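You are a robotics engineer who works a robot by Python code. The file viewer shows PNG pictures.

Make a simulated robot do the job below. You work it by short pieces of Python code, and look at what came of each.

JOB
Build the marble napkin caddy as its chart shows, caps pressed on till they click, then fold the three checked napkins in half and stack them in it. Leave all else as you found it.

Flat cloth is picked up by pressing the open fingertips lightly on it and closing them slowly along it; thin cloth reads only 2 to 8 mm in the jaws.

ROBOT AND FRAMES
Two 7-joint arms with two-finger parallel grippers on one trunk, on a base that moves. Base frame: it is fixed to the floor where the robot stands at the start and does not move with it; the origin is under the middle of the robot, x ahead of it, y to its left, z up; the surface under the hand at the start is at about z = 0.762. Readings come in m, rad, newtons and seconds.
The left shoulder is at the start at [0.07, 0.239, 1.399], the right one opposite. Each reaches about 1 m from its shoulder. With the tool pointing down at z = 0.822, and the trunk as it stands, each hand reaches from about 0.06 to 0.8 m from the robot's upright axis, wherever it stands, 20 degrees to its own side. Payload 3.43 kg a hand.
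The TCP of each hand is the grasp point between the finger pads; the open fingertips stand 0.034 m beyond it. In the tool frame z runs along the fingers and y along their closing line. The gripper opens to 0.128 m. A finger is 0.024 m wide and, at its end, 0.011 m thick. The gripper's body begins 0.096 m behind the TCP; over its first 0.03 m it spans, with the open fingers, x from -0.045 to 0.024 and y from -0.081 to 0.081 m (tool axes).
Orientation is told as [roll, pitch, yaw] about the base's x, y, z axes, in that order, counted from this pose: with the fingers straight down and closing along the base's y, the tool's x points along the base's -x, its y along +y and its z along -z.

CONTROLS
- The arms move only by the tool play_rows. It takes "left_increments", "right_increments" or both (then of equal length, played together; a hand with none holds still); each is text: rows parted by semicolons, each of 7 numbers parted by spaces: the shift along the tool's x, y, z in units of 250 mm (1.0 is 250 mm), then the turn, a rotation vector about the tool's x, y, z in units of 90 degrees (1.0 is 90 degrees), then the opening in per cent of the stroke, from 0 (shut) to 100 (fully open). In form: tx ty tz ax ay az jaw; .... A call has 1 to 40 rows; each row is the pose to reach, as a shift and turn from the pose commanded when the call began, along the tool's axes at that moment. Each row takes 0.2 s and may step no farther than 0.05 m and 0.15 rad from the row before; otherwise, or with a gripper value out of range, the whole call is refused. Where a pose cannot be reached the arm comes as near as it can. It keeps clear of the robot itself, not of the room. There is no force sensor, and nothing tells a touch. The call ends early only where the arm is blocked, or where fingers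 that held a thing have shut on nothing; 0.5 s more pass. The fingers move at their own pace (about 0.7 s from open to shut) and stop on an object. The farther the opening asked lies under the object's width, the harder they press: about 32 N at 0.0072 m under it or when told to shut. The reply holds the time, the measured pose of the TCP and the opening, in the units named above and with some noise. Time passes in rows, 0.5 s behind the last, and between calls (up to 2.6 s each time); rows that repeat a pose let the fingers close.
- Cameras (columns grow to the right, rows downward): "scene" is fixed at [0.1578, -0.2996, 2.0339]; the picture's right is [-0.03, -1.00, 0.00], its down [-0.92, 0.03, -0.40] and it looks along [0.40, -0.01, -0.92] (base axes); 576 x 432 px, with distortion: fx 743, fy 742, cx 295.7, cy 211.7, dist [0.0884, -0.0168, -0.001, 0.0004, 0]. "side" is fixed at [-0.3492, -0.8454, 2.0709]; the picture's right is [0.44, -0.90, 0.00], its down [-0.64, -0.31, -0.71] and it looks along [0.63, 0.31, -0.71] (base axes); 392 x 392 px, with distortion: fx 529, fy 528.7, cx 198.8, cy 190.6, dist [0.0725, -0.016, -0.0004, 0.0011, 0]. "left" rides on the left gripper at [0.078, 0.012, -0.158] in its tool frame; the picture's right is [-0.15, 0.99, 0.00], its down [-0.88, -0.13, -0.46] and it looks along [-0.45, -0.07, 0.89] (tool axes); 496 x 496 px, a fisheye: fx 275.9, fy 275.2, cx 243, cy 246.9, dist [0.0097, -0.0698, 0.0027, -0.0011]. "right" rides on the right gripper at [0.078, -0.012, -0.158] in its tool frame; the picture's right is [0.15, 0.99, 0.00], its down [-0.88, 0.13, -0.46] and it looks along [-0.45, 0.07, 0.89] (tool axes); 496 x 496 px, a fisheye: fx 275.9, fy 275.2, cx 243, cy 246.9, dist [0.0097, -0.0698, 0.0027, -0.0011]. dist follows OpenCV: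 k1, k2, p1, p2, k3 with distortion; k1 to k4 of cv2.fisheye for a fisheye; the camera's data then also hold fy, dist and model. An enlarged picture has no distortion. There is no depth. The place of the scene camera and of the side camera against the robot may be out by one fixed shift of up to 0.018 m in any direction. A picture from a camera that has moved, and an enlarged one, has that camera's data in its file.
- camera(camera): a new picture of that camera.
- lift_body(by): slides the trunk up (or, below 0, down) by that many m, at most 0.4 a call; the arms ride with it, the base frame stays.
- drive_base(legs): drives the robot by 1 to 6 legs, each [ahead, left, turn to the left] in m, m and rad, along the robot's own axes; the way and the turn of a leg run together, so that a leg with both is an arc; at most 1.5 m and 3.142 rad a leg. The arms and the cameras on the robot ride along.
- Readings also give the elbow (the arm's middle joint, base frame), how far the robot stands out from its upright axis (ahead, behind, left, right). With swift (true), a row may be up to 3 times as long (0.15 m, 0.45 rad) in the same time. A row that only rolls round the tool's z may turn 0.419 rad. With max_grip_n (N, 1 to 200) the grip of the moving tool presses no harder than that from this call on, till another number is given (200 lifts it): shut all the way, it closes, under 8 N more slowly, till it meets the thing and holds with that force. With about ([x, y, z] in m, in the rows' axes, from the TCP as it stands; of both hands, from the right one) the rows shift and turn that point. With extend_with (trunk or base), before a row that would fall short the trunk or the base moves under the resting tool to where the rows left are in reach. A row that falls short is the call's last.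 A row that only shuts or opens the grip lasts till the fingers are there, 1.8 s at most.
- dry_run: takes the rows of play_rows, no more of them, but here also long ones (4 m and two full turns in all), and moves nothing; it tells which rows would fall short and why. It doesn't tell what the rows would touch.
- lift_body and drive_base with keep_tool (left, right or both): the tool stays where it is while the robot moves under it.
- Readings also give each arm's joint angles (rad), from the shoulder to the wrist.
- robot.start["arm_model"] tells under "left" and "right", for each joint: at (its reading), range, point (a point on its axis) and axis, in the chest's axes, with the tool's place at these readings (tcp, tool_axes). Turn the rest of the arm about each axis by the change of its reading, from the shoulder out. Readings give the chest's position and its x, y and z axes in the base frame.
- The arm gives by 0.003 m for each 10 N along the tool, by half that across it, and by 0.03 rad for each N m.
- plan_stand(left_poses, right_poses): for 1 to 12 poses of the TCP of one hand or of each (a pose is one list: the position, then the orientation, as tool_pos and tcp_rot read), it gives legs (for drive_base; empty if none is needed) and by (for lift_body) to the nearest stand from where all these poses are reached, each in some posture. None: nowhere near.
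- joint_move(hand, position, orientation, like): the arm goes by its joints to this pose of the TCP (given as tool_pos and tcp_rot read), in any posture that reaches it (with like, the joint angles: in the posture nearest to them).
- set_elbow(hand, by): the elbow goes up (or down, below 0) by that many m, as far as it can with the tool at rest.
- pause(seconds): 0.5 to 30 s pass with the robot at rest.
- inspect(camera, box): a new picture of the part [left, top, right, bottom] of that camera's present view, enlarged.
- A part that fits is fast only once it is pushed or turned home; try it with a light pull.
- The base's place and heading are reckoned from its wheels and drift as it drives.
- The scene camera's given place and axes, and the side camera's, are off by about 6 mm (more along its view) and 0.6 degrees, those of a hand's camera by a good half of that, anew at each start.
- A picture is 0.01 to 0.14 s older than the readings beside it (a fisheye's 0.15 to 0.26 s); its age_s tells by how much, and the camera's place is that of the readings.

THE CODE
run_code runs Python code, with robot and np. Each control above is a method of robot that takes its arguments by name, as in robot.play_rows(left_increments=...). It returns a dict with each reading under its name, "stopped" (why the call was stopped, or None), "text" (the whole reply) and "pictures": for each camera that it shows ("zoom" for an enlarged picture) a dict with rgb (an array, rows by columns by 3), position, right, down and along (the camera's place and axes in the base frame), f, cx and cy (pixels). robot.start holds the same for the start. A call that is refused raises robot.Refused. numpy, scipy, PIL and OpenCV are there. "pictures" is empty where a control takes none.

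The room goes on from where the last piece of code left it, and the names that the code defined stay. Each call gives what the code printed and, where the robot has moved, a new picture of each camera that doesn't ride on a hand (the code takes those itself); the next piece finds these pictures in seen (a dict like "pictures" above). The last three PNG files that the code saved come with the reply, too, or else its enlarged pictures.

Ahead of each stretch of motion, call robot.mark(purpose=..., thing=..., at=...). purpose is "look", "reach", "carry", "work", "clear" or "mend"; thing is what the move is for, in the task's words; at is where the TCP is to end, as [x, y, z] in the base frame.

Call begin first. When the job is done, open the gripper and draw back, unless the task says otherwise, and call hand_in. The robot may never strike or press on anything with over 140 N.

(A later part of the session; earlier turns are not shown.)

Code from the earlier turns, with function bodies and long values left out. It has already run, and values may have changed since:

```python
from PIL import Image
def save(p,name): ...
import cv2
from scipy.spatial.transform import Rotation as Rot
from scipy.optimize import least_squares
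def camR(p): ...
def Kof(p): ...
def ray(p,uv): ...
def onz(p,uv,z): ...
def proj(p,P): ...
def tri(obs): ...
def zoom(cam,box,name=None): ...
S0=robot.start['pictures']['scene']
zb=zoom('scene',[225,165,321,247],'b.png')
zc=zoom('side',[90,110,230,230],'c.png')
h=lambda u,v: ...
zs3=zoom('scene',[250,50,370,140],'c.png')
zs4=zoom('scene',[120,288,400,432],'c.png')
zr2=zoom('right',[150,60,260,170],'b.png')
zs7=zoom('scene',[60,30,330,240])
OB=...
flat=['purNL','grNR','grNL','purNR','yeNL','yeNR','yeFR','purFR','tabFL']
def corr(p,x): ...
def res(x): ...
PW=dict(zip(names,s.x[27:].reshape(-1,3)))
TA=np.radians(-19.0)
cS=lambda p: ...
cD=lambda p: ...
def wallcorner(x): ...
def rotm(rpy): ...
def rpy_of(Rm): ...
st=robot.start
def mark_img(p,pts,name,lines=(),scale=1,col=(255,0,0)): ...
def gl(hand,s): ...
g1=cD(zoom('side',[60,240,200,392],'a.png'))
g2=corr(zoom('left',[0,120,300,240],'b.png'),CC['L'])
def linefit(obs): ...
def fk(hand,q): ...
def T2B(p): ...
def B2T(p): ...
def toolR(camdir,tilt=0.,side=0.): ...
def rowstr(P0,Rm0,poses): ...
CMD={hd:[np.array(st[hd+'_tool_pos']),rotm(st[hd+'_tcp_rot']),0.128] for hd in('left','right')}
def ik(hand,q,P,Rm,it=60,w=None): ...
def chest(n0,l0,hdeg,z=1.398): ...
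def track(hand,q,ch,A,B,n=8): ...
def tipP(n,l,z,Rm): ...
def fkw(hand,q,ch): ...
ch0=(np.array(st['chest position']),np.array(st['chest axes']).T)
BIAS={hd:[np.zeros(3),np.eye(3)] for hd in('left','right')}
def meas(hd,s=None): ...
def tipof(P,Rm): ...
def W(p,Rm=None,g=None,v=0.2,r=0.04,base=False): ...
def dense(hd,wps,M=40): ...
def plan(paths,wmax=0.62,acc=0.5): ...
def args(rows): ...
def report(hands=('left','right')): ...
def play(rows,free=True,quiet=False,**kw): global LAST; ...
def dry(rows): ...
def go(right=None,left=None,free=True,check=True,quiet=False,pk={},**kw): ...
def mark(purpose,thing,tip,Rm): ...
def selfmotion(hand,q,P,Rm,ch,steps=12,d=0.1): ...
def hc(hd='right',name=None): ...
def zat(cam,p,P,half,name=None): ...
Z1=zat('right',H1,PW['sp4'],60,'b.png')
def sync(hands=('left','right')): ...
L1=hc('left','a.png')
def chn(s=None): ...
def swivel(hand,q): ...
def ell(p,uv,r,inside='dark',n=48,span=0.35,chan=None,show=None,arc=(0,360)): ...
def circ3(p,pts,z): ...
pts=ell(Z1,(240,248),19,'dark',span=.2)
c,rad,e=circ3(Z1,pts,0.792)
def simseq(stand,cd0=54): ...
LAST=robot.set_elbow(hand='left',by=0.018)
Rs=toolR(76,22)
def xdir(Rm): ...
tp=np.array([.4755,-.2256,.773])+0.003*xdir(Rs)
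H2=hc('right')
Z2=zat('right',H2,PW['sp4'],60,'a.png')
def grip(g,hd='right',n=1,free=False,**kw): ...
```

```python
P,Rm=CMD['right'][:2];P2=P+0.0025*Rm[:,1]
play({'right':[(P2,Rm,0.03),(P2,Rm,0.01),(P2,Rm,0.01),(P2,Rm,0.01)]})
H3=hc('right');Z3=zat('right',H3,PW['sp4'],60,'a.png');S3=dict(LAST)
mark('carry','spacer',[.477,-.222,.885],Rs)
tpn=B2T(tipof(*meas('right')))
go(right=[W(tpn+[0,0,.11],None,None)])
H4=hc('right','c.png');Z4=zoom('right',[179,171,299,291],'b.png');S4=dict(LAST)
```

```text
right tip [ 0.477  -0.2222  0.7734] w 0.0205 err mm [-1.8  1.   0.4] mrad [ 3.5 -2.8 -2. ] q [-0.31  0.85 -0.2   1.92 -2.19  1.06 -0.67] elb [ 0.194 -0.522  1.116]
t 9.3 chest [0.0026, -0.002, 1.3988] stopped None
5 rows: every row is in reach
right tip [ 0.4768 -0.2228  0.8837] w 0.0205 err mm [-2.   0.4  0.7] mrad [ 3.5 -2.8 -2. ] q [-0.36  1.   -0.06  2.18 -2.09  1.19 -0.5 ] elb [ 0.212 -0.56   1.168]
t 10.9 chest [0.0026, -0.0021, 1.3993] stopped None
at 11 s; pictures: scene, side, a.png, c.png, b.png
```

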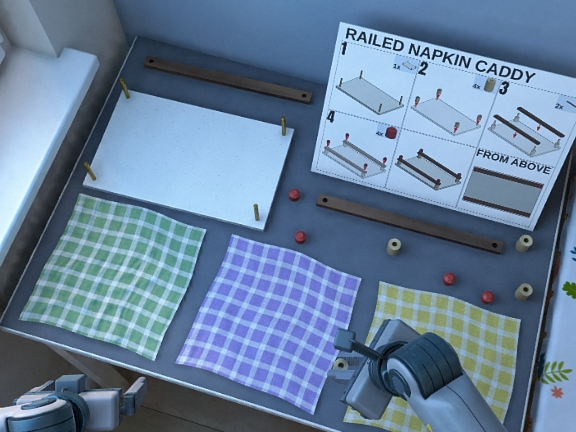

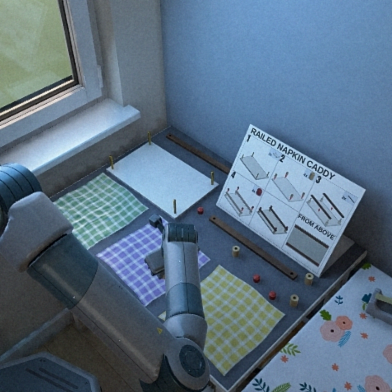

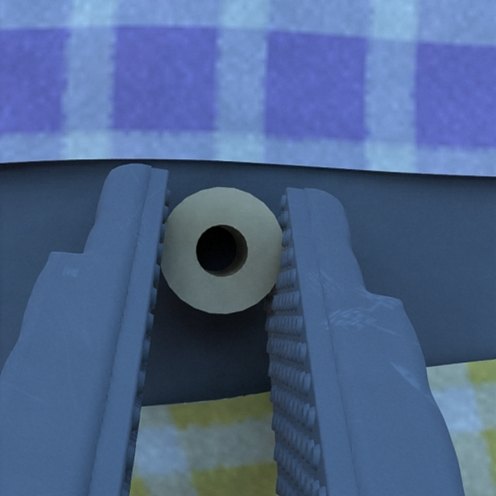

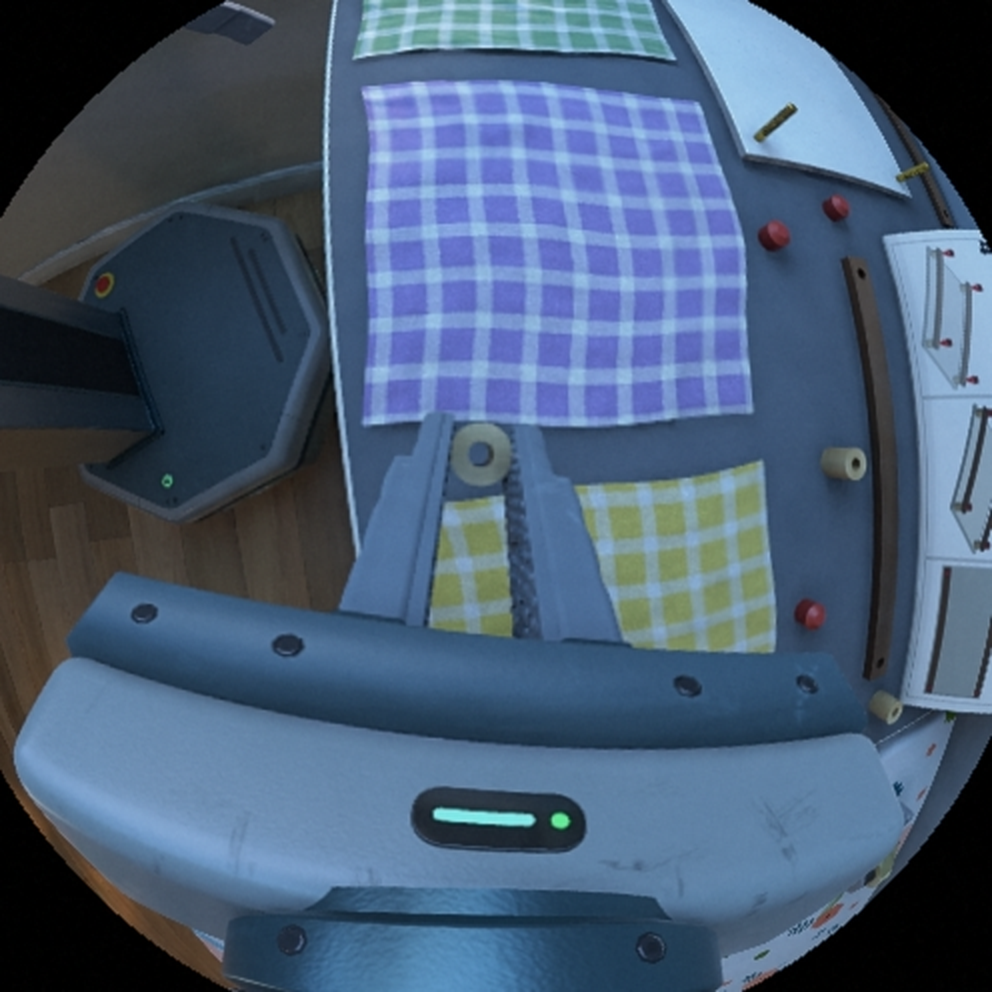

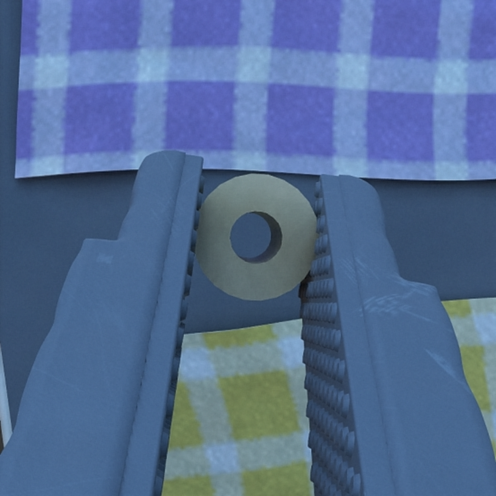

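```python
print('shelf',linefit([(g1,(60,111)),(g1,(335,392)),(g2,(135,248)),(g2,(455,305)),(L1,h(60,232)),(L1,h(300,213)),(L1,h(570,247))]))
for nm,ob in(('side',[(g1,(60,111)),(g1,(335,392))]),('L0',[(g2,(135,248)),(g2,(455,305))]),('L1',[(L1,h(60,232)),(L1,h(300,213)),(L1,h(570,247))])):
    print(nm,[[round(float(B2T(onz(p,uv,z))[0]),3) for p,uv in ob] for z in(0.2,0.25,0.3)])
def leg_to(n0,l0,hdeg):
    x,y,th=LAST['robot x, y, heading'];D=(T2B([n0,l0,0])-[x,y,0])[:2];t=np.radians(hdeg)+TA-th
    D=np.array([[np.cos(th),np.sin(th)],[-np.sin(th),np.cos(th)]])@D
    V=np.array([[np.sin(t)/t,-(1-np.cos(t))/t],[(1-np.cos(t))/t,np.sin(t)/t]]) if abs(t)>1e-6 else np.eye(2)
    return [float(v) for v in np.r_[np.linalg.solve(V,D),t]]
def sweep(leg,pts):
    x,y,th=LAST['robot x, y, heading'];out=[]
    R0_=Rot.from_euler('z',th).as_matrix();loc=(np.array(pts)-[x,y,0])@R0_
    for s in np.linspace(0.001,1,6):
        t=leg[2]*s;V=np.array([[np.sin(t)/t,-(1-np.cos(t))/t],[(1-np.cos(t))/t,np.sin(t)/t]]) if abs(t)>1e-9 else np.eye(2)
        d=R0_@np.r_[V@np.array(leg[:2])*s,0]+[x,y,0];out.append(B2T(loc@Rot.from_euler('z',th+t).as_matrix().T+d))
    return np.array(out)
leg=leg_to(.148,-.11,57);print(leg)
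sw=sweep(leg,[LAST['left_elbow'],tipof(*meas('left')),tipof(*meas('right')),LAST['right_elbow']]);print(sw.reshape(6,-1).round(3))
octa=[[.28,.115,0],[.28,-.115,0],[.115,-.28,0],[.115,.28,0],[-.14,.29,0],[-.14,-.29,0],[-.3,.13,0],[-.3,-.13,0]]
sw=sweep(leg,octa);print(sw.max(1).round(3),sw.min(1).round(3))
```

```text
shelf (array([0.4723, 0.2736]), array([-0.002 ,  0.0062, -0.0041,  0.0015,  0.0007, -0.    , -0.0022]))
side [[0.496, 0.488], [0.482, 0.473], [0.467, 0.458]]
L0 [[0.494, 0.488], [0.482, 0.476], [0.47, 0.465]]
L1 [[0.499, 0.499, 0.502], [0.48, 0.481, 0.483], [0.462, 0.463, 0.465]]
[0.05131989651654836, -0.18485145818587767, 0.6632251157578453]
[[ 0.12   0.397  1.019  0.346  0.13   0.846  0.477 -0.223  0.884  0.212 -0.56   1.168]
 [ 0.091  0.38   1.019  0.349  0.145  0.846  0.526 -0.187  0.884  0.308 -0.556  1.168]
 [ 0.064  0.359  1.019  0.351  0.16   0.846  0.57  -0.146  0.884  0.403 -0.54   1.168]
 [ 0.04   0.334  1.019  0.351  0.175  0.846  0.609 -0.099  0.884  0.495 -0.512  1.168]
 [ 0.019  0.307  1.019  0.349  0.191  0.846  0.64  -0.047  0.884  0.582 -0.472  1.168]
 [ 0.002  0.277  1.019  0.344  0.206  0.846  0.665  0.009  0.884  0.663 -0.42   1.168]]
[[0.302 0.302 0.   ]
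 [0.326 0.272 0.   ]
 [0.348 0.24  0.   ]
 [0.368 0.207 0.   ]
 [0.404 0.191 0.   ]
 [0.449 0.188 0.   ]] [[-0.326 -0.32   0.   ]
 [-0.302 -0.352  0.   ]
 [-0.269 -0.374  0.   ]
 [-0.228 -0.388  0.   ]
 [-0.195 -0.408  0.   ]
 [-0.168 -0.432  0.   ]]
at 11 s; pictures: none, as the robot has not moved
```

```python
PRE={k:zat('right',H4,P,45) for k,P in dict(NR=T2B([.717,-.008,.81]),cap=T2B([.74,-.08,.775]),sp1=PW['sp1'],cap3=PW['cap3'],sp2=PW['sp2'],purNL=PW['purNL'],purNR=PW['purNR']).items()}
L1b=hc('left');S_pre=dict(LAST);SC1=seen['scene']
mark('carry','spacer',[.717,-.008,.86],toolR(90,22))
LAST=robot.drive_base(legs=[leg]);print(LAST['text']);sync();report()
H5=hc('right','a.png')
```

```text
t: 13.2
left_tool_pos: [0.3784, 0.0787, 0.8779]
left_tcp_rot: [0.016, -0.384, 0.674]
left_gripper_width: 0.128
left_joint angles: [0.412, 0.302, -1.395, 2.154, 0.08, -1.873, 1.422]
left_elbow: [0.087, 0.262, 1.019]
right_tool_pos: [0.6318, -0.2129, 0.9156]
right_tcp_rot: [0.003, 0.387, -1.471]
right_gripper_width: 0.0205
right_joint angles: [-0.36, 0.993, -0.061, 2.182, -2.098, 1.19, -0.499]
right_elbow: [0.496, -0.607, 1.168]
trunk travel left (down, up): [-0.88, 0.06]
robot x, y, heading: [0.1084, -0.1529, 0.681]
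stands out: [0.42, 0.3, 0.41, 0.69]
chest position: [0.1102, -0.152, 1.3993]
chest axes: [[0.7796, 0.6262, -0.0015], [-0.6262, 0.7796, 0.0008], [0.0016, 0.0003, 1.0]]
left tip [0.3385 0.2087 0.8464] w 0.128 err mm [0. 0. 0.] mrad [0. 0. 0.] q [ 0.41  0.3  -1.4   2.15  0.08 -1.87  1.42] elb [-0.003  0.276  1.019]
right tip [0.6614 0.0161 0.8841] w 0.0205 err mm [0. 0. 0.] mrad [0. 0. 0.] q [-0.36  0.99 -0.06  2.18 -2.1   1.19 -0.5 ] elb [ 0.667 -0.412  1.168]
t 13.2 chest [0.1102, -0.152, 1.3993] stopped None
at 13 s; pictures: scene, side, a.png
```

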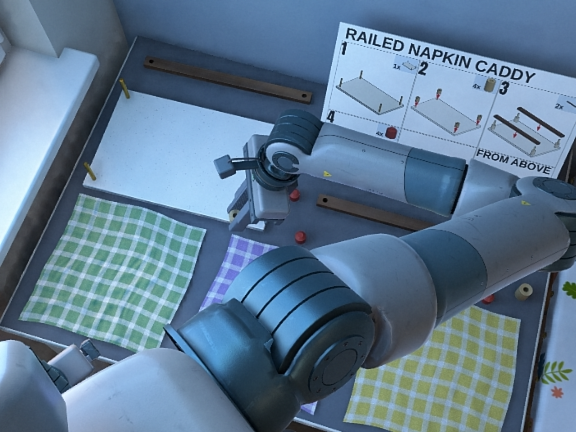

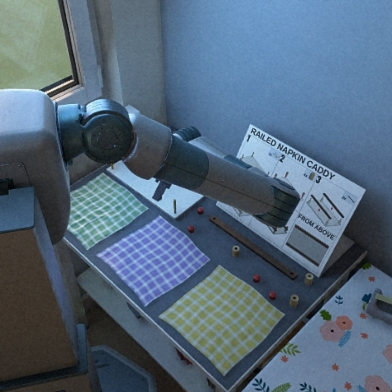

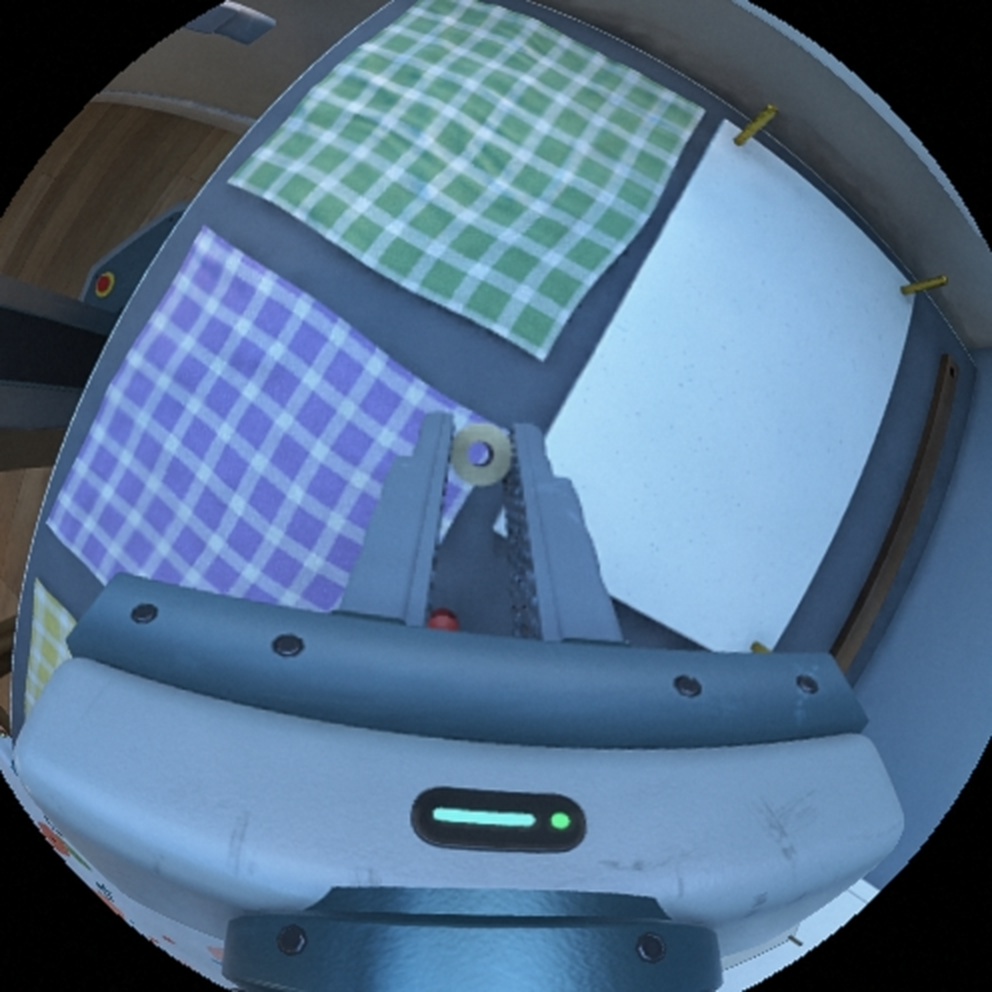

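```python
def montage(items,name,size=248,cols=4,crop=124):
    "items: (label,pic,uv) -> crops centred at uv with 10px ticks"
    tiles=[]
    for lab,p,uv in items:
        u,v=np.round(uv).astype(int);k=size/crop
        M=np.array([[k,0,size/2-u*k],[0,k,size/2-v*k]],float)
        im=cv2.warpAffine(np.ascontiguousarray(p['rgb']),M,(size,size),flags=cv2.INTER_CUBIC)
        c=(np.array(uv)-[u,v])*k+size/2;cv2.circle(im,tuple(np.round(c*16).astype(int).tolist()),20,(255,0,0),-1,cv2.LINE_AA,4)
        cv2.putText(im,'%s %d,%d'%(lab,u,v),(2,12),0,0.4,(255,255,0),1);tiles.append(im)
    while len(tiles)%cols:tiles.append(np.zeros((size,size,3),np.uint8))
    Image.fromarray(np.vstack([np.hstack(tiles[i:i+cols]) for i in range(0,len(tiles),cols)])).save(name)
sc=cS(S0)
for k,uv,z in(('grFR',(207,229),.763),('grFL',(80,194),.763),('purFL',(231,235),.763)):PW[k]=onz(sc,uv,z)
PW['plNL']=onz(cS(zs7),(56,320),.777);PW['plNR']=onz(cS(zb),(239,344),.777);PW['NLb']=onz(cS(zs7),(77,308),.777);PW['NRt']=onz(cS(zb),(195.5,215),.835);PW['cap2']=onz(cS(zb),(433,369),.78)
Z5={k:zat('right',H5,PW[k],42) for k in('purNL','grNR','grFR','grFL','purNR','yeNL','NLt','FLt')}
it=[(k,p,proj(p,PW[k])) for k,p in Z5.items()]
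it+=[('p'+k,PRE[kk],proj(PRE[kk],PW[k])) for k,kk in(('NRt','NR'),('plNR','NR'),('cap1','cap'),('cap2','cap'),('sp1','sp1'),('sp2','sp2'),('purNL','purNL'),('purNR','purNR'))]
montage(it,'a.png')
```

```text
at 13 s; pictures: a.png
```

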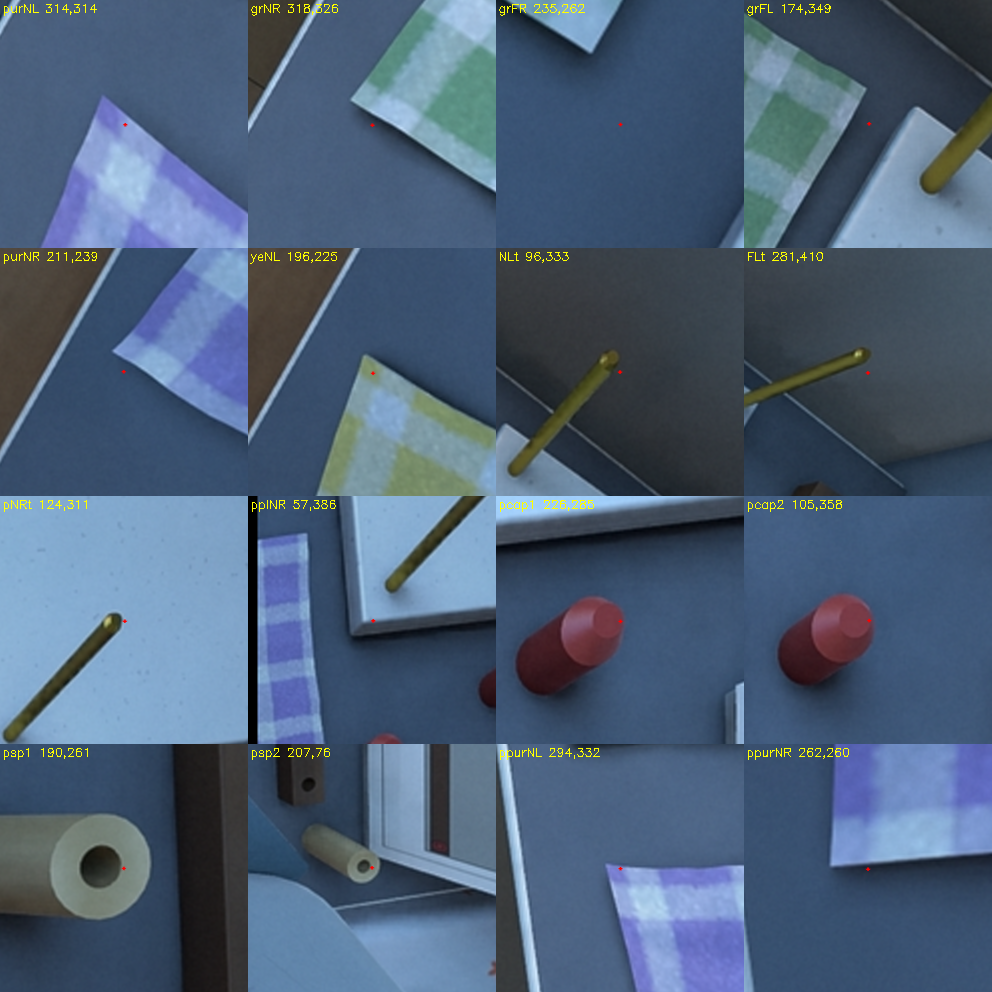

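```python
def pick(it,i,X,Y,size=248,cols=4,crop=124):
    k=size/crop;return np.round(it[i][2])+(np.array([X-(i%cols)*size,Y-(i//cols)*size])-size/2)/k
OBS=[]
for k in OB:
    for c,p,uv in OB[k]:OBS.append([k,c,0,p,np.array(uv,float),1.0])
def add(k,c,stand,p,uv,s=1.0):OBS.append([k,c,stand,p,np.array(uv,float),s])
for i,k,X,Y in((0,'purNL',103,96),(1,'grNR',351,101),(2,'grFR',591,54),(3,'grFL',866,89),(3,'NLb',932,183),(3,'plNL',916,107),(4,'purNR',113,351),(5,'yeNL',365,354),(6,'NLt',612,357),(7,'FLt',864,354)):add(k,'R',1,it[i][1],pick(it,i,X,Y),1.2)
for i,k,X,Y in((8,'NRt',115,620),(9,'NRb',395,582),(10,'cap1',607,620),(11,'cap2',854,620),(12,'sp1',101,866),(13,'sp2',363,866),(14,'purNL',606,864),(15,'purNR',831,866)):add(k,'R',0,it[i][1],pick(it,i,X,Y),1.2)
add('grFR','S',0,zs4,(177,12.5));add('grFL','S',0,zs7,(50,338));add('NLb','S',0,zs7,(77,308));add('plNL','S',0,zs7,(56,320));add('NRt','S',0,zb,(195.5,215));add('NRb','S',0,zb,(203,288));add('cap2','S',0,zb,(433,369))
add('FRb','S',0,zs3,(162,403));add('FRb','D',0,zc,(342.5,234));add('NLb','D',0,zc,(62,191));add('r1b','S',0,zs3,(260,219.5))
add('sp4','R',0,Z1,proj(Z1,c),0.7)
pts=ell(Z2,(225,246),63,'bright',span=.12);c2,rad,e=circ3(Z2,pts,0.792);print(rad,e);add('sp4','R',0,Z2,proj(Z2,c2),0.7)
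PW['NRb']=PW['NRt']-[0,0,.058];PW['FRb']=PW['FRt']-[0,0,.058];PW['r1b']=onz(cS(zs3),(260,219.5),.774)
flat+=['grFR','grFL']
def fix(p,c,stand,par):
    q=dict(p);x=par[c];Rc=camR(p);pos=np.array(p['position'],float)
    if c in 'LR':
        pos=pos+x[:3]@Rc;Rc=Rot.from_rotvec(x[3:]).as_matrix().T@Rc
        if stand!=CUR:
            o=par['o%d'%stand];Rz=Rot.from_rotvec(o[3:]).as_matrix();pos=Rz@(pos-PIV)+PIV+o[:3];Rc=Rc@Rz.T
    else:
        pos=pos+x[:3];Rc=Rc@Rot.from_rotvec(x[3:]).as_matrix().T
    q['position']=pos;q['right'],q['down'],q['along']=Rc;return q
CUR=1;PIV=np.array([0.11,-0.15,0.76])
PAR={k:np.zeros(6) for k in('S','D','L','R','o0')}
DIM=dict(plate=0.777,post=0.835,sp=0.792,cap=0.780,rail=0.774,table=0.763)
def bundle(verbose=True):
    global PAR,DIM
    nm=sorted({o[0] for o in OBS});pk=list(PAR);dk=list(DIM);npar=6*len(pk)
    uniq={}
    for i,o in enumerate(OBS):uniq.setdefault(id(o[3]),[]).append(i)
    nrm=[(ray(o[3],o[4])[0]@camR(o[3]).T) for o in OBS];ix=[nm.index(o[0]) for o in OBS]
    def res(x,split=False):
        par={k:x[6*i:6*i+6] for i,k in enumerate(pk)};dim=dict(zip(dk,x[npar:npar+len(dk)]));X=x[npar+len(dk):].reshape(-1,3);r=np.zeros((len(OBS),2));XD=dict(zip(nm,X))
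        for ii in uniq.values():
            o=OBS[ii[0]];q=fix(o[3],o[1],o[2],par);Rc=camR(q)
            for i in ii:
                cc=Rc@(X[ix[i]]-q['position']);d=np.linalg.norm(cc);n_=nrm[i];e1=np.cross(n_,[0,1,0]);e1/=np.linalg.norm(e1);e2=np.cross(n_,e1)
                sig=np.hypot(OBS[i][5]*d/o[3]['f']*(n_[2] if 'dist' not in o[3] else 1),0.0003 if o[1] in 'LR' else 0.0001)
                r[i]=[cc@e1/sig,cc@e2/sig]
        pr=[]
        for k in nm:
            z=XD[k][2]
            if k in flat:pr.append((z-dim['table'])/0.001)
            elif k[:2]=='sp':pr.append((z-dim['sp'])/0.0004)
            elif k[:3]=='cap':pr.append((z-dim['cap'])/0.0004)
            elif k[0]=='r':pr.append((z-dim['rail'])/0.0004)
            elif k[:2]=='pl':pr.append((z-dim['plate'])/0.0006)
            elif k[:2] in('NL','NR','FL','FR'):
                pr.append((z-dim['post' if k[2]=='t' else 'plate'])/0.0004)
                if k[2]=='b' and k[:2]+'t' in XD:pr+=list((XD[k]-XD[k[:2]+'t'])[:2]/0.0003)
        A,B,C,D=[XD[k+'t'][:2] for k in('NL','NR','FR','FL')];pr+=list((A+C-B-D)/0.0005)+[(np.linalg.norm(A-C)-np.linalg.norm(B-D))/0.0005]
        for a,b in(('r1a','r1b'),('r2a','r2b')):pr.append((np.linalg.norm((XD[a]-XD[b])[:2])-np.linalg.norm(A-B))/0.0005)
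        pr.append((dim['table']-0.763)/0.001)
        for c in 'SD':pr+=list(par[c][:3]/0.015)+list(par[c][3:]/0.012)
        for c in 'LR':pr+=list(par[c][:3]/0.002)+list(par[c][3:]/0.004)
        for k in pk:
            if k[0]=='o':pr+=list(par[k]/[.01,.01,.0005,.001,.001,.02])
        return r if split else np.r_[r.ravel(),pr]
    x0=np.r_[np.concatenate([PAR[k] for k in pk]),[DIM[k] for k in dk],np.concatenate([PW[k] for k in nm])]
    s=least_squares(res,x0,loss='soft_l1',x_scale=0.001,max_nfev=25);x=s.x
    PAR={k:x[6*i:6*i+6] for i,k in enumerate(pk)};DIM=dict(zip(dk,x[npar:npar+len(dk)]))
    for k,P in zip(nm,x[npar+len(dk):].reshape(-1,3)):PW[k]=P
    r=np.linalg.norm(res(x,True),axis=1)
    print({k:(v*1000).round(1).tolist() for k,v in PAR.items()});print({k:round(v,4) for k,v in DIM.items()});print('rms',np.sqrt((r**2).mean()),[(o[0],o[1],o[2],round(e,1)) for o,e in zip(OBS,r) if e>2])
    if verbose:
        for k in nm:
            if k[:2] in('NL','NR','FL','FR','sp','ca','r1','r2','si') and k[-1]!='b' or k[0]=='r':print(k,B2T(PW[k]))
import time;t0=time.time();bundle();print(time.time()-t0)
cR=lambda p:fix(p,'R',CUR,PAR);cL=lambda p:fix(p,'L',CUR,PAR);cS=lambda p:fix(p,'S',0,PAR);cD=lambda p:fix(p,'D',0,PAR)
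```

```text
Traceback (most recent call last):
  File "code29", line 12, in <module>
    add('sp4','R',0,Z1,proj(Z1,c),0.7)
                       ~~~~^^^^^^
  File "code4", line 24, in proj
    P=np.array(P,float).reshape(-1,3); c=(P-np.array(p['position']))@camR(p).T
      ~~~~~~~~^^^^^^^^^
ValueError: could not convert string to float: 'D'
at 13 s; pictures: none, as the robot has not moved
```

```python
add('sp4','R',0,Z1,proj(Z1,circ3(Z1,ell(Z1,(240,248),48,'bright',span=.15),.792)[0]),0.7)
pts=ell(Z2,(225,246),63,'bright',span=.12);c2,rad,e=circ3(Z2,pts,0.792);print(rad,e);add('sp4','R',0,Z2,proj(Z2,c2),0.7)
PW['NRb']=PW['NRt']-[0,0,.058];PW['FRb']=PW['FRt']-[0,0,.058];PW['r1b']=onz(cS(zs3),(260,219.5),.774)
flat+=['grFR','grFL']
def fix(p,c,stand,par):
    q=dict(p);x=par[c];Rc=camR(p);pos=np.array(p['position'],float)
    if c in 'LR':
        pos=pos+x[:3]@Rc;Rc=Rot.from_rotvec(x[3:]).as_matrix().T@Rc
        if stand!=CUR:
            o=par['o%d'%stand];Rz=Rot.from_rotvec(o[3:]).as_matrix();pos=Rz@(pos-PIV)+PIV+o[:3];Rc=Rc@Rz.T
    else:
        pos=pos+x[:3];Rc=Rc@Rot.from_rotvec(x[3:]).as_matrix().T
    q['position']=pos;q['right'],q['down'],q['along']=Rc;return q
CUR=1;PIV=np.array([0.11,-0.15,0.76])
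PAR={k:np.zeros(6) for k in('S','D','L','R','o0')}
DIM=dict(plate=0.777,post=0.835,sp=0.792,cap=0.780,rail=0.774,table=0.763)
def bundle(verbose=True):
    global PAR,DIM
    nm=sorted({o[0] for o in OBS});pk=list(PAR);dk=list(DIM);npar=6*len(pk)
    uniq={}
    for i,o in enumerate(OBS):uniq.setdefault(id(o[3]),[]).append(i)
    nrm=np.array([(ray(o[3],o[4])[0]@camR(o[3]).T) for o in OBS]);ix=np.array([nm.index(o[0]) for o in OBS])
    e1=np.cross(nrm,[0,1,0]);e1/=np.linalg.norm(e1,axis=1)[:,None];e2=np.cross(nrm,e1)
    sig=np.array([np.hypot(o[5]*np.linalg.norm(PW[o[0]]-o[3]['position'])/o[3]['f']*(n_[2] if 'dist' not in o[3] else 1),0.0003 if o[1] in 'LR' else 0.0001) for o,n_ in zip(OBS,nrm)])
    def res(x,split=False):
        par={k:x[6*i:6*i+6] for i,k in enumerate(pk)};dim=dict(zip(dk,x[npar:npar+len(dk)]));X=x[npar+len(dk):].reshape(-1,3);cc=np.zeros((len(OBS),3));XD=dict(zip(nm,X))
        for ii in uniq.values():
            o=OBS[ii[0]];q=fix(o[3],o[1],o[2],par);cc[ii]=(X[ix[ii]]-q['position'])@camR(q).T
        r=np.c_[(cc*e1).sum(1)/sig,(cc*e2).sum(1)/sig]
        pr=[]
        for k in nm:
            z=XD[k][2]
            if k in flat:pr.append((z-dim['table'])/0.001)
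            elif k[:2]=='sp':pr.append((z-dim['sp'])/0.0004)
            elif k[:3]=='cap':pr.append((z-dim['cap'])/0.0004)
            elif k[0]=='r':pr.append((z-dim['rail'])/0.0004)
            elif k[:2]=='pl':pr.append((z-dim['plate'])/0.0006)
            elif k[:2] in('NL','NR','FL','FR'):
                pr.append((z-dim['post' if k[2]=='t' else 'plate'])/0.0004)
                if k[2]=='b' and k[:2]+'t' in XD:pr+=list((XD[k]-XD[k[:2]+'t'])[:2]/0.0003)
        A,B,C,D=[XD[k+'t'][:2] for k in('NL','NR','FR','FL')];pr+=list((A+C-B-D)/0.0005)+[(np.linalg.norm(A-C)-np.linalg.norm(B-D))/0.0005]
        for a,b in(('r1a','r1b'),('r2a','r2b')):pr.append((np.linalg.norm((XD[a]-XD[b])[:2])-np.linalg.norm(A-B))/0.0005)
        pr.append((dim['table']-0.763)/0.001)
        for c in 'SD':pr+=list(par[c][:3]/0.015)+list(par[c][3:]/0.012)
        for c in 'LR':pr+=list(par[c][:3]/0.002)+list(par[c][3:]/0.004)
        for k in pk:
            if k[0]=='o':pr+=list(par[k]/[.01,.01,.0005,.001,.001,.02])
        return r if split else np.r_[r.ravel(),pr]
    x0=np.r_[np.concatenate([PAR[k] for k in pk]),[DIM[k] for k in dk],np.concatenate([PW[k] for k in nm])]
    s=least_squares(res,x0,max_nfev=8,x_scale=0.001);s=least_squares(res,s.x,loss='soft_l1',x_scale=0.001,max_nfev=10);x=s.x
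    PAR={k:x[6*i:6*i+6] for i,k in enumerate(pk)};DIM=dict(zip(dk,x[npar:npar+len(dk)]))
    for k,P in zip(nm,x[npar+len(dk):].reshape(-1,3)):PW[k]=P
    r=np.linalg.norm(res(x,True),axis=1)
    print({k:(v*1000).round(1).tolist() for k,v in PAR.items()});print({k:round(float(v),4) for k,v in DIM.items()});print('rms',np.sqrt((r**2).mean()),[(o[0],o[1],o[2],round(float(e),1)) for o,e in zip(OBS,r) if e>2])
    if verbose:
        for k in nm:
            if k[:2] in('NL','NR','FL','FR','sp','ca','r1','r2','si') and k[-1]!='b' or k[0]=='r':print(k,B2T(PW[k]))
import time;t0=time.time();bundle();print(time.time()-t0)
cR=lambda p:fix(p,'R',CUR,PAR);cL=lambda p:fix(p,'L',CUR,PAR);cS=lambda p:fix(p,'S',0,PAR);cD=lambda p:fix(p,'D',0,PAR)
```

```text
0.010976191985889764 2.7857867014295483e-05
{'S': [-13.9, 10.6, 0.0, -0.0, -1.2, 6.7], 'D': [-8.8, 10.2, -7.9, 3.1, -2.7, 4.1], 'L': [-0.0, -0.4, 1.0, -0.2, 2.8, 3.8], 'R': [2.4, -0.3, -0.6, 0.3, 0.5, -0.7], 'o0': [-1.3, 1.3, -0.0, 0.0, 0.1, 7.4]}
{'plate': 0.7751, 'post': 0.8363, 'sp': 0.7911, 'cap': 0.7791, 'rail': 0.7728, 'table': 0.7633}
rms 0.8032440141954825 [('cap3', 'R', 0, 2.5), ('cap4', 'R', 0, 2.5), ('sp4', 'R', 0, 3.2)]
FLt [0.8843 0.3238 0.8363]
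FRt [0.8979 0.0071 0.8362]
NLt [0.6999 0.3159 0.8363]
NRt [ 0.7134 -0.0008  0.8363]
cap1 [ 0.7841 -0.05    0.7792]
cap2 [ 0.7064 -0.086   0.7791]
cap3 [ 0.7083 -0.3618  0.7791]
cap4 [ 0.6957 -0.4326  0.7791]
r1a [0.9776 0.3121 0.7728]
r1b [ 0.9937 -0.0045  0.7728]
r2a [ 0.7885 -0.1083  0.7728]
r2b [ 0.794  -0.4252  0.7728]
sill [0.8674 0.3427 0.9261]
sp1 [ 0.7347 -0.2533  0.7911]
sp2 [ 0.8116 -0.4731  0.7911]
sp3 [ 0.7213 -0.4892  0.7911]
sp4 [ 0.4754 -0.2215  0.7911]
1.064509391784668
at 13 s; pictures: none, as the robot has not moved
```

```python
ZT=0.762;HS=0.0295
def camtool(p,hd='right',s=None):
    return meas(hd,s)
def find_disc(z,P,r,inside,zz,span=.12,chan=None,arc=(0,360)):
    uv=proj(z,P);rp=np.linalg.norm(proj(z,P+r*z['right'])-uv)
    for sp in(max(span,.3),span,span):
        pts=ell(z,uv,rp,inside,span=sp,chan=chan,arc=arc);c,rad,e=circ3(z,pts,zz);uv=proj(z,c)
    return c,rad,e
YEL=[0.6,0.6,-1.0]
def held_from(z,s,guess,top):
    z=cR(z);c,rad,e=find_disc(z,guess,0.011,'bright',top,chan=YEL);P,Rm=meas('right',s)
    print('held',B2T(c),round(rad,5),round(e,5),'in tool',Rm.T@(c-P));return dict(top=Rm.T@(c-P),Rg=Rm)
z=cR(Z3);g=onz(z,(222,250),0.7915)
CUR=0;HELD=held_from(Z3,S3,g,0.7915);CUR=1
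def Ryaw(camdir,Rg):
    v=B2T(Rg[:,0]);a=np.radians(camdir)-np.arctan2(v[1],v[0]);return Rot.from_euler('z',a).as_matrix()@Rg
def tip_for(Ptop,Rm): return B2T(Ptop-Rm@HELD['top']+0.034*Rm[:,2])
Rp=Ryaw(90,HELD['Rg']);post='NR'
tp=tip_for(PW[post+'t']+[0,0,HS+0.008],Rp);print(tp)
go(right=[W(tp+[0,0,.02],Rp,None),W(tp,None,None,v=.08)])
def bore(name='a.png'):
    p=hc('right');P,Rm=meas('right');top=P+Rm@HELD['top']
    return cR(zat('right',p,top,42,name)),top
Z6,top=bore()
```

```text
held [ 0.4756 -0.2248  0.7915] 0.01098 2e-05 in tool [ 0.0042 -0.0007  0.0162]
[0.7142 0.0021 0.8557]
6 rows: every row is in reach
right tip [0.7147 0.0021 0.8555] w 0.0205 err mm [ 0.4  0.1 -0.2] mrad [-2.  -4.6 -0.5] q [-0.44  0.88  0.06  2.12 -2.27  1.17 -0.2 ] elb [ 0.626 -0.426  1.138]
t 15.0 chest [0.1111, -0.1525, 1.3993] stopped None
at 15 s; pictures: scene, side, a.png
```

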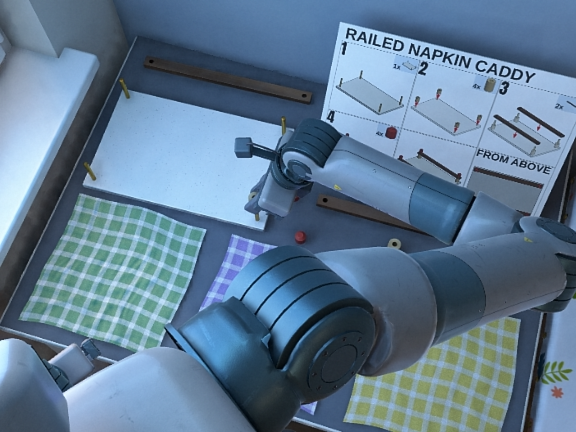

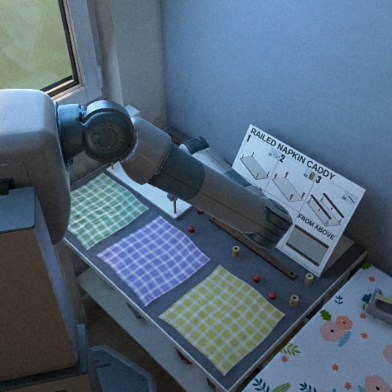

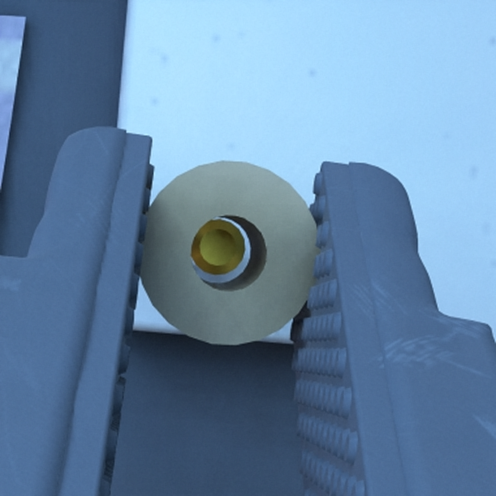

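```python
def post_in(z,uv,post):
    g=onz(z,uv,DIM['post']);c,rad,e=find_disc(z,g,0.0024,'bright',DIM['post'],span=.2,chan=[0.5,0.7,0])
    print('post',B2T(c),round(rad,5),round(e,5),'picked',B2T(g),'model',B2T(PW[post+'t']));return c
def held_now(z,top):
    c,rad,e=find_disc(z,top,0.011,'bright',top[2],chan=YEL,arc=(-75,75)) if False else find_disc(z,top,0.0045,'dark',top[2],span=.12,arc=(-70,70))
    return c
cN=post_in(Z6,(217,246),'NR');print('axis',B2T(top),'top px',proj(Z6,top),'bottom px',proj(Z6,top-[0,0,HS]))
POST={'NR':cN}
def seat(post,c):
    P,Rm=meas('right');t0=tip_for(np.r_[c[:2],DIM['post']+HS+0.003],Rp);t1=tip_for(np.r_[c[:2],DIM['plate']+HS+0.0005],Rp)
    mark('carry','spacer',t1,Rp)
    go(right=[W(t0,Rp,None,v=.03,r=.002),W(t0-[0,0,.009],None,None,v=.025,r=0),W(t1,None,None,v=.06)],free=False)
    z,top=bore();print('top now',B2T(top),proj(z,top));return z
Z7=seat('NR',cN)
```

```text
post [ 0.714  -0.0006  0.8363] 0.00223 9e-05 picked [ 0.7142 -0.0001  0.8363] model [ 0.7134 -0.0008  0.8363]
axis [ 0.7139 -0.0007  0.8736] top px [228.2249 255.9086] bottom px [217.0039 251.4534]
8 rows: every row is in reach
right tip [0.7152 0.0021 0.7875] w 0.0205 err mm [ 1.1 -0.3  0.2] mrad [ 3.   5.5 -1.9] q [-0.4   0.8  -0.03  1.95 -2.3   1.05 -0.31] elb [ 0.606 -0.413  1.111]
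t 17.0 chest [0.111, -0.1526, 1.3994] stopped None
top now [ 0.7146 -0.0008  0.8056] [227.889  255.0548]
at 17 s; pictures: scene, side, a.png
```

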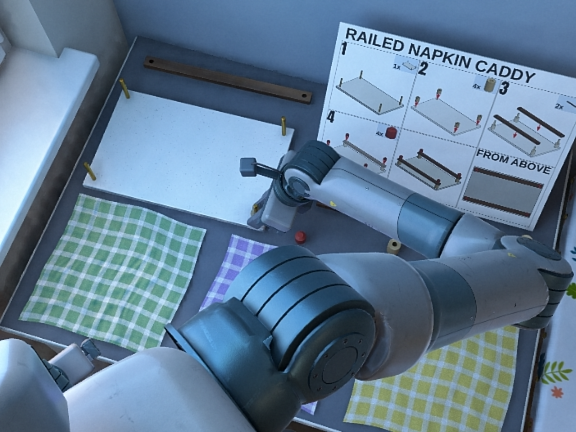

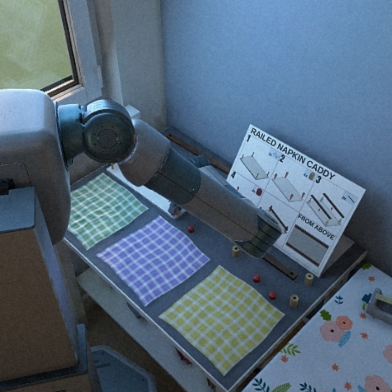

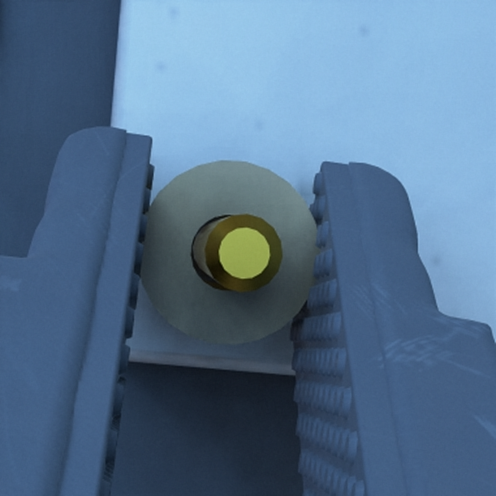

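```python
def tipnow(hd='right'):return B2T(tipof(CMD[hd][0]+BIAS[hd][0],BIAS[hd][1]@CMD[hd][1]))
def addpost(post,z,uv,s=0.7):
    raw=dict(z);raw.update(RAW[id(z)]);add(post+'t','R',CUR,raw,uv,s)
RAW={}
def cR(p):
    q=fix(p,'R',CUR,PAR);q['raw']=p;return q
def unfix(z):
    x=PAR['R'];Rc=Rot.from_rotvec(x[3:]).as_matrix()@camR(z);q=dict(z);q['right'],q['down'],q['along']=Rc;q['position']=z['position']-x[:3]@Rc;return q
add('NRt','R',1,unfix(Z6),(217,246),0.7);add('NRt','R',1,unfix(Z7),(244.5,253),0.7)
def release_rows(g,n=2,hd='right'):
    g0=CMD[hd][2];return [(CMD[hd][0],CMD[hd][1],g)]*n
def go_after_release(g,wps,hd='right',n=2,**kw):
    pre=release_rows(g,n,hd);g0=CMD[hd][2];CMD[hd][2]=g;rows=plan({hd:wps});CMD[hd][2]=g0
    rows={hd:pre+rows[hd]}
    if not dry(rows):raise Exception('not in reach')
    return play(rows,**kw)
def sp_pick_pose(k,camdir):
    Rm=toolR(camdir,22);return B2T(PW[k])*[1,1,0]+[0,0,.773]+0.003*xdir(Rm),Rm
tp,Rs=sp_pick_pose('sp1',15);t=tipnow()
mark('reach','spacer',tp,Rs)
go_after_release(0.042,[W(t+[0,0,.062],Rp,None,v=.15,r=.02),W(tp+[0,0,.075],Rs,0.042,r=.04),W(tp,None,None,v=.12)])
def look_sp(k,name='a.png'):
    p=hc('right');z=cR(zat('right',p,PW[k],50,name));c,rad,e=find_disc(z,PW[k],0.011,'bright',DIM['sp'],chan=YEL)
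    P,Rm=meas('right');print(k,B2T(c),'model',B2T(PW[k]),round(rad,5),round(e,5),'in tool',Rm.T@(c-P));add(k,'R',CUR,z['raw'],proj(z,c),0.7);return c
c=look_sp('sp1')
```

```text
19 rows: every row is in reach
right tip [ 0.738  -0.2534  0.7729] w 0.0422 err mm [ 1.  -0.9 -0.2] mrad [ 0.7  3.3 -0.4] q [-0.77  0.29  0.56  2.04 -2.72  1.12  0.46] elb [ 0.372 -0.474  1.089]
t 21.5 chest [0.1099, -0.1529, 1.3993] stopped None
sp1 [ 0.7373 -0.2528  0.7911] model [ 0.7347 -0.2533  0.7911] 0.01087 2e-05 in tool [ 0.0062 -0.0008  0.0169]
at 22 s; pictures: scene, side, a.png
```

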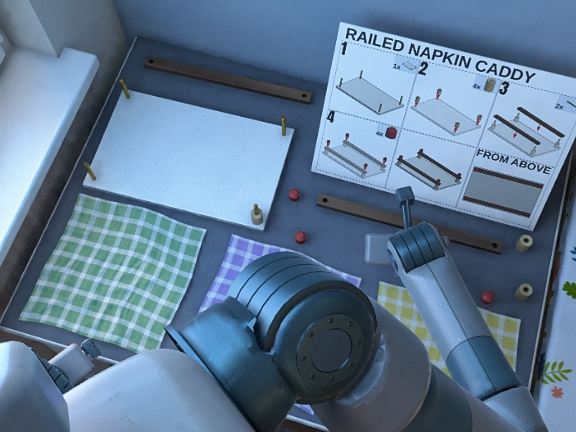

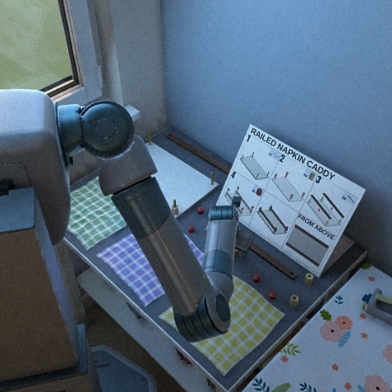

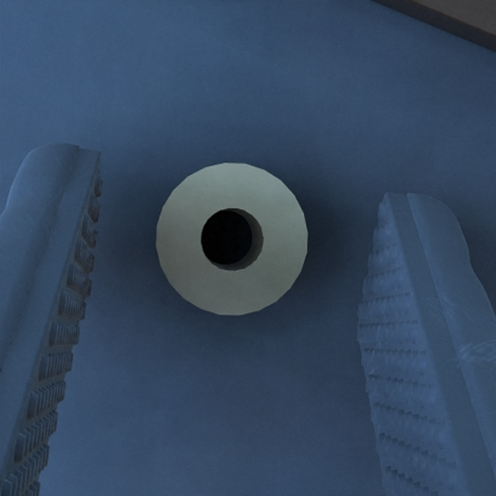

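```python
def take_sp(c):
    global HELD
    P,Rm=meas('right');d=Rm.T@(c-P)-[0.0042,-0.0007,0];v=d[0]/np.cos(np.radians(22))*T2B(xdir(Rm))+d[1]*Rm[:,1];v[2]=0
    P2=CMD['right'][0]+v;Rc=CMD['right'][1]
    play({'right':[(P2,Rc,0.031),(P2,Rc,0.01),(P2,Rc,0.01)]})
    p=hc('right');z=zat('right',p,c,50,'b.png');HELD=held_from(z,LAST,c,DIM['sp'])
def carry_sp(post,camdir,via=()):
    global Rp
    Rp=Ryaw(camdir,HELD['Rg']);tp=tip_for(PW[post+'t']+[0,0,HS+0.008],Rp);t=tipnow();mark('carry','spacer',tp-[0,0,.068],Rp)
    go(right=[W(t+[0,0,.10],BIAS['right'][1]@CMD['right'][1],None,r=.06)]+list(via)+[W(tp+[0,0,.022],Rp,None,r=.015),W(tp,None,None,v=.07)])
    z,top=bore();print('axis',B2T(top),'top px',proj(z,top),'bottom px',proj(z,top-[0,0,HS]),'post px',proj(z,PW[post+'t']));return z
take_sp(c)
Z8=carry_sp('FR',20,[W([.83,-.06,.878])])
```

```text
right tip [ 0.7398 -0.2529  0.7728] w 0.0201 err mm [ 0.8 -1.  -0.3] mrad [ 0.2  5.2 -0.4] q [-0.76  0.3   0.56  2.04 -2.72  1.12  0.46] elb [ 0.373 -0.473  1.089]
t 22.4 chest [0.1099, -0.1529, 1.3993] stopped None
held [ 0.7394 -0.2533  0.7911] 0.011 3e-05 in tool [0.0063 0.0003 0.0168]
13 rows: every row is in reach
right tip [0.8993 0.0078 0.855 ] w 0.0201 err mm [ 1.7 -0.7 -0.8] mrad [-1.8 -2.9 -4.1] q [-0.06  0.63  0.15  1.82 -2.73  1.5   0.67] elb [ 0.615 -0.304  1.056]
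t 25.5 chest [0.1116, -0.1523, 1.3995] stopped None
axis [0.8989 0.0073 0.8733] top px [226.4521 254.0513] bottom px [216.4162 252.1861] post px [212.5453 258.8088]
at 26 s; pictures: scene, side, b.png, a.png
```

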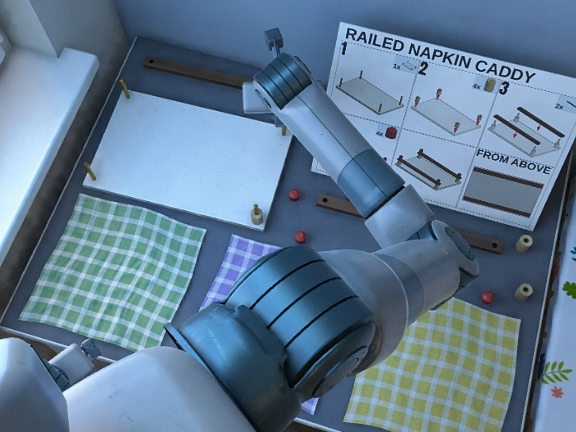

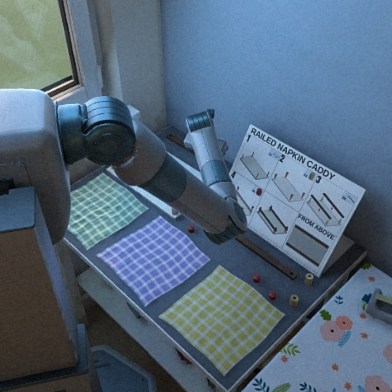

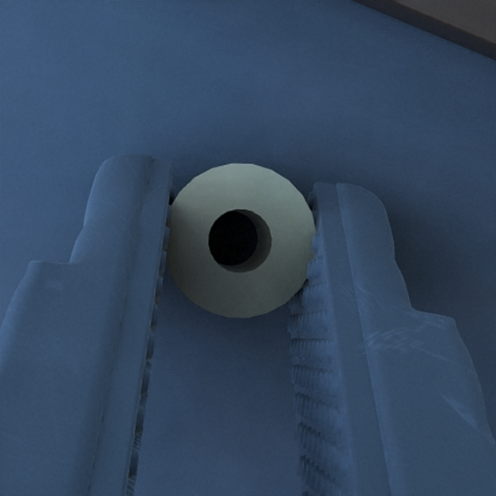

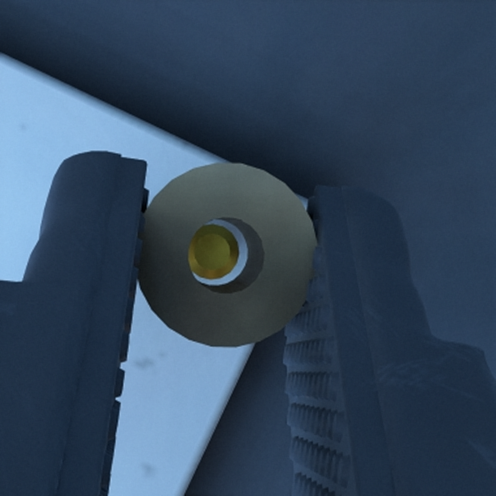

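```python
def aim(post,z,uv):
    c=onz(z,uv,DIM['post']);add(post+'t','R',CUR,z['raw'],uv,0.8);POST[post]=c;print('post',B2T(c),'model',B2T(PW[post+'t']));return c
Z9=seat('FR',aim('FR',Z8,(210,251)))
```

```text
post [0.8987 0.0079 0.8363] model [0.8979 0.0071 0.8362]
8 rows: every row is in reach
right tip [0.8986 0.0085 0.7866] w 0.0195 err mm [ 1.5 -0.8 -0.9] mrad [0.7 1.2 2.5] q [-0.06  0.58  0.11  1.66 -2.76  1.33  0.63] elb [ 0.599 -0.297  1.043]
t 27.5 chest [0.1116, -0.1521, 1.3995] stopped None
top now [0.8984 0.008  0.805 ] [227.3678 255.4881]
at 28 s; pictures: scene, side, a.png
```

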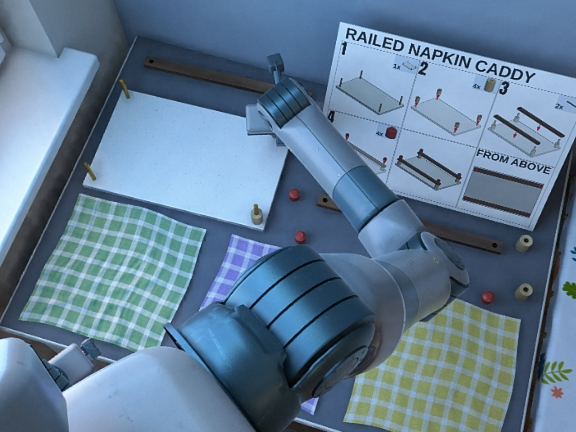

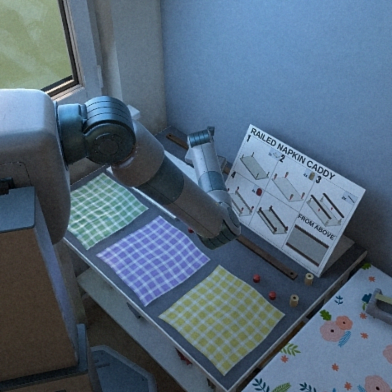

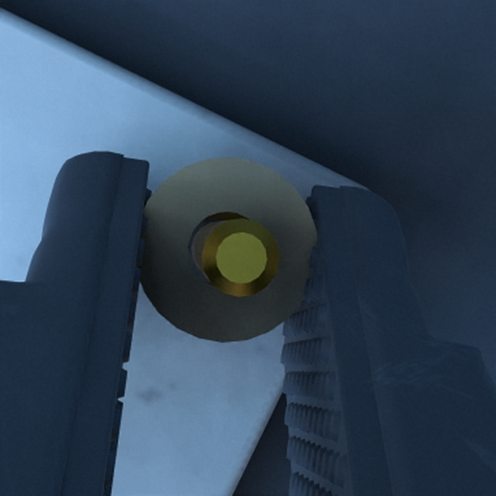

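```python
add('FRt','R',1,Z9['raw'],(241.5,257.5),0.7);bundle(False)
tp,Rs=sp_pick_pose('sp3',-15);t=tipnow()
mark('reach','spacer',tp,Rs)
go_after_release(0.042,[W(t+[0,0,.066],Rp,None,v=.15,r=.02),W([.81,-.08,.865],None,None,r=.05),W(tp+[0,0,.075],Rs,0.042,r=.04),W(tp,None,None,v=.12)])
c=look_sp('sp3')
```

```text
{'S': [-12.4, 9.7, 1.0, -0.4, -0.7, 9.4], 'D': [-6.2, 7.2, -6.0, 2.9, -2.1, 6.9], 'L': [-0.2, -0.7, 0.9, 0.1, 2.7, 2.8], 'R': [2.2, -0.0, -0.9, 0.5, 1.8, -2.5], 'o0': [-0.6, 0.6, -0.0, -0.1, 0.2, 8.2]}
{'plate': 0.7752, 'post': 0.8365, 'sp': 0.7907, 'cap': 0.7791, 'rail': 0.7727, 'table': 0.7636}
rms 0.8294914225976457 [('cap3', 'R', 0, 2.6), ('cap4', 'R', 0, 2.5), ('sp4', 'R', 0, 3.0), ('sp4', 'R', 0, 2.1)]
22 rows: every row is in reach
right tip [ 0.7261 -0.4895  0.773 ] w 0.0416 err mm [ 1.3 -0.6 -0.7] mrad [2.3 5.3 1.4] q [-0.84  0.13  0.99  1.81 -2.54  1.05  0.42] elb [ 0.301 -0.478  1.107]
t 32.6 chest [0.1096, -0.1533, 1.3996] stopped None
sp3 [ 0.7245 -0.4876  0.7907] model [ 0.7238 -0.4891  0.7907] 0.01085 1e-05 in tool [ 0.0046 -0.0015  0.0167]
at 33 s; pictures: scene, side, a.png
```

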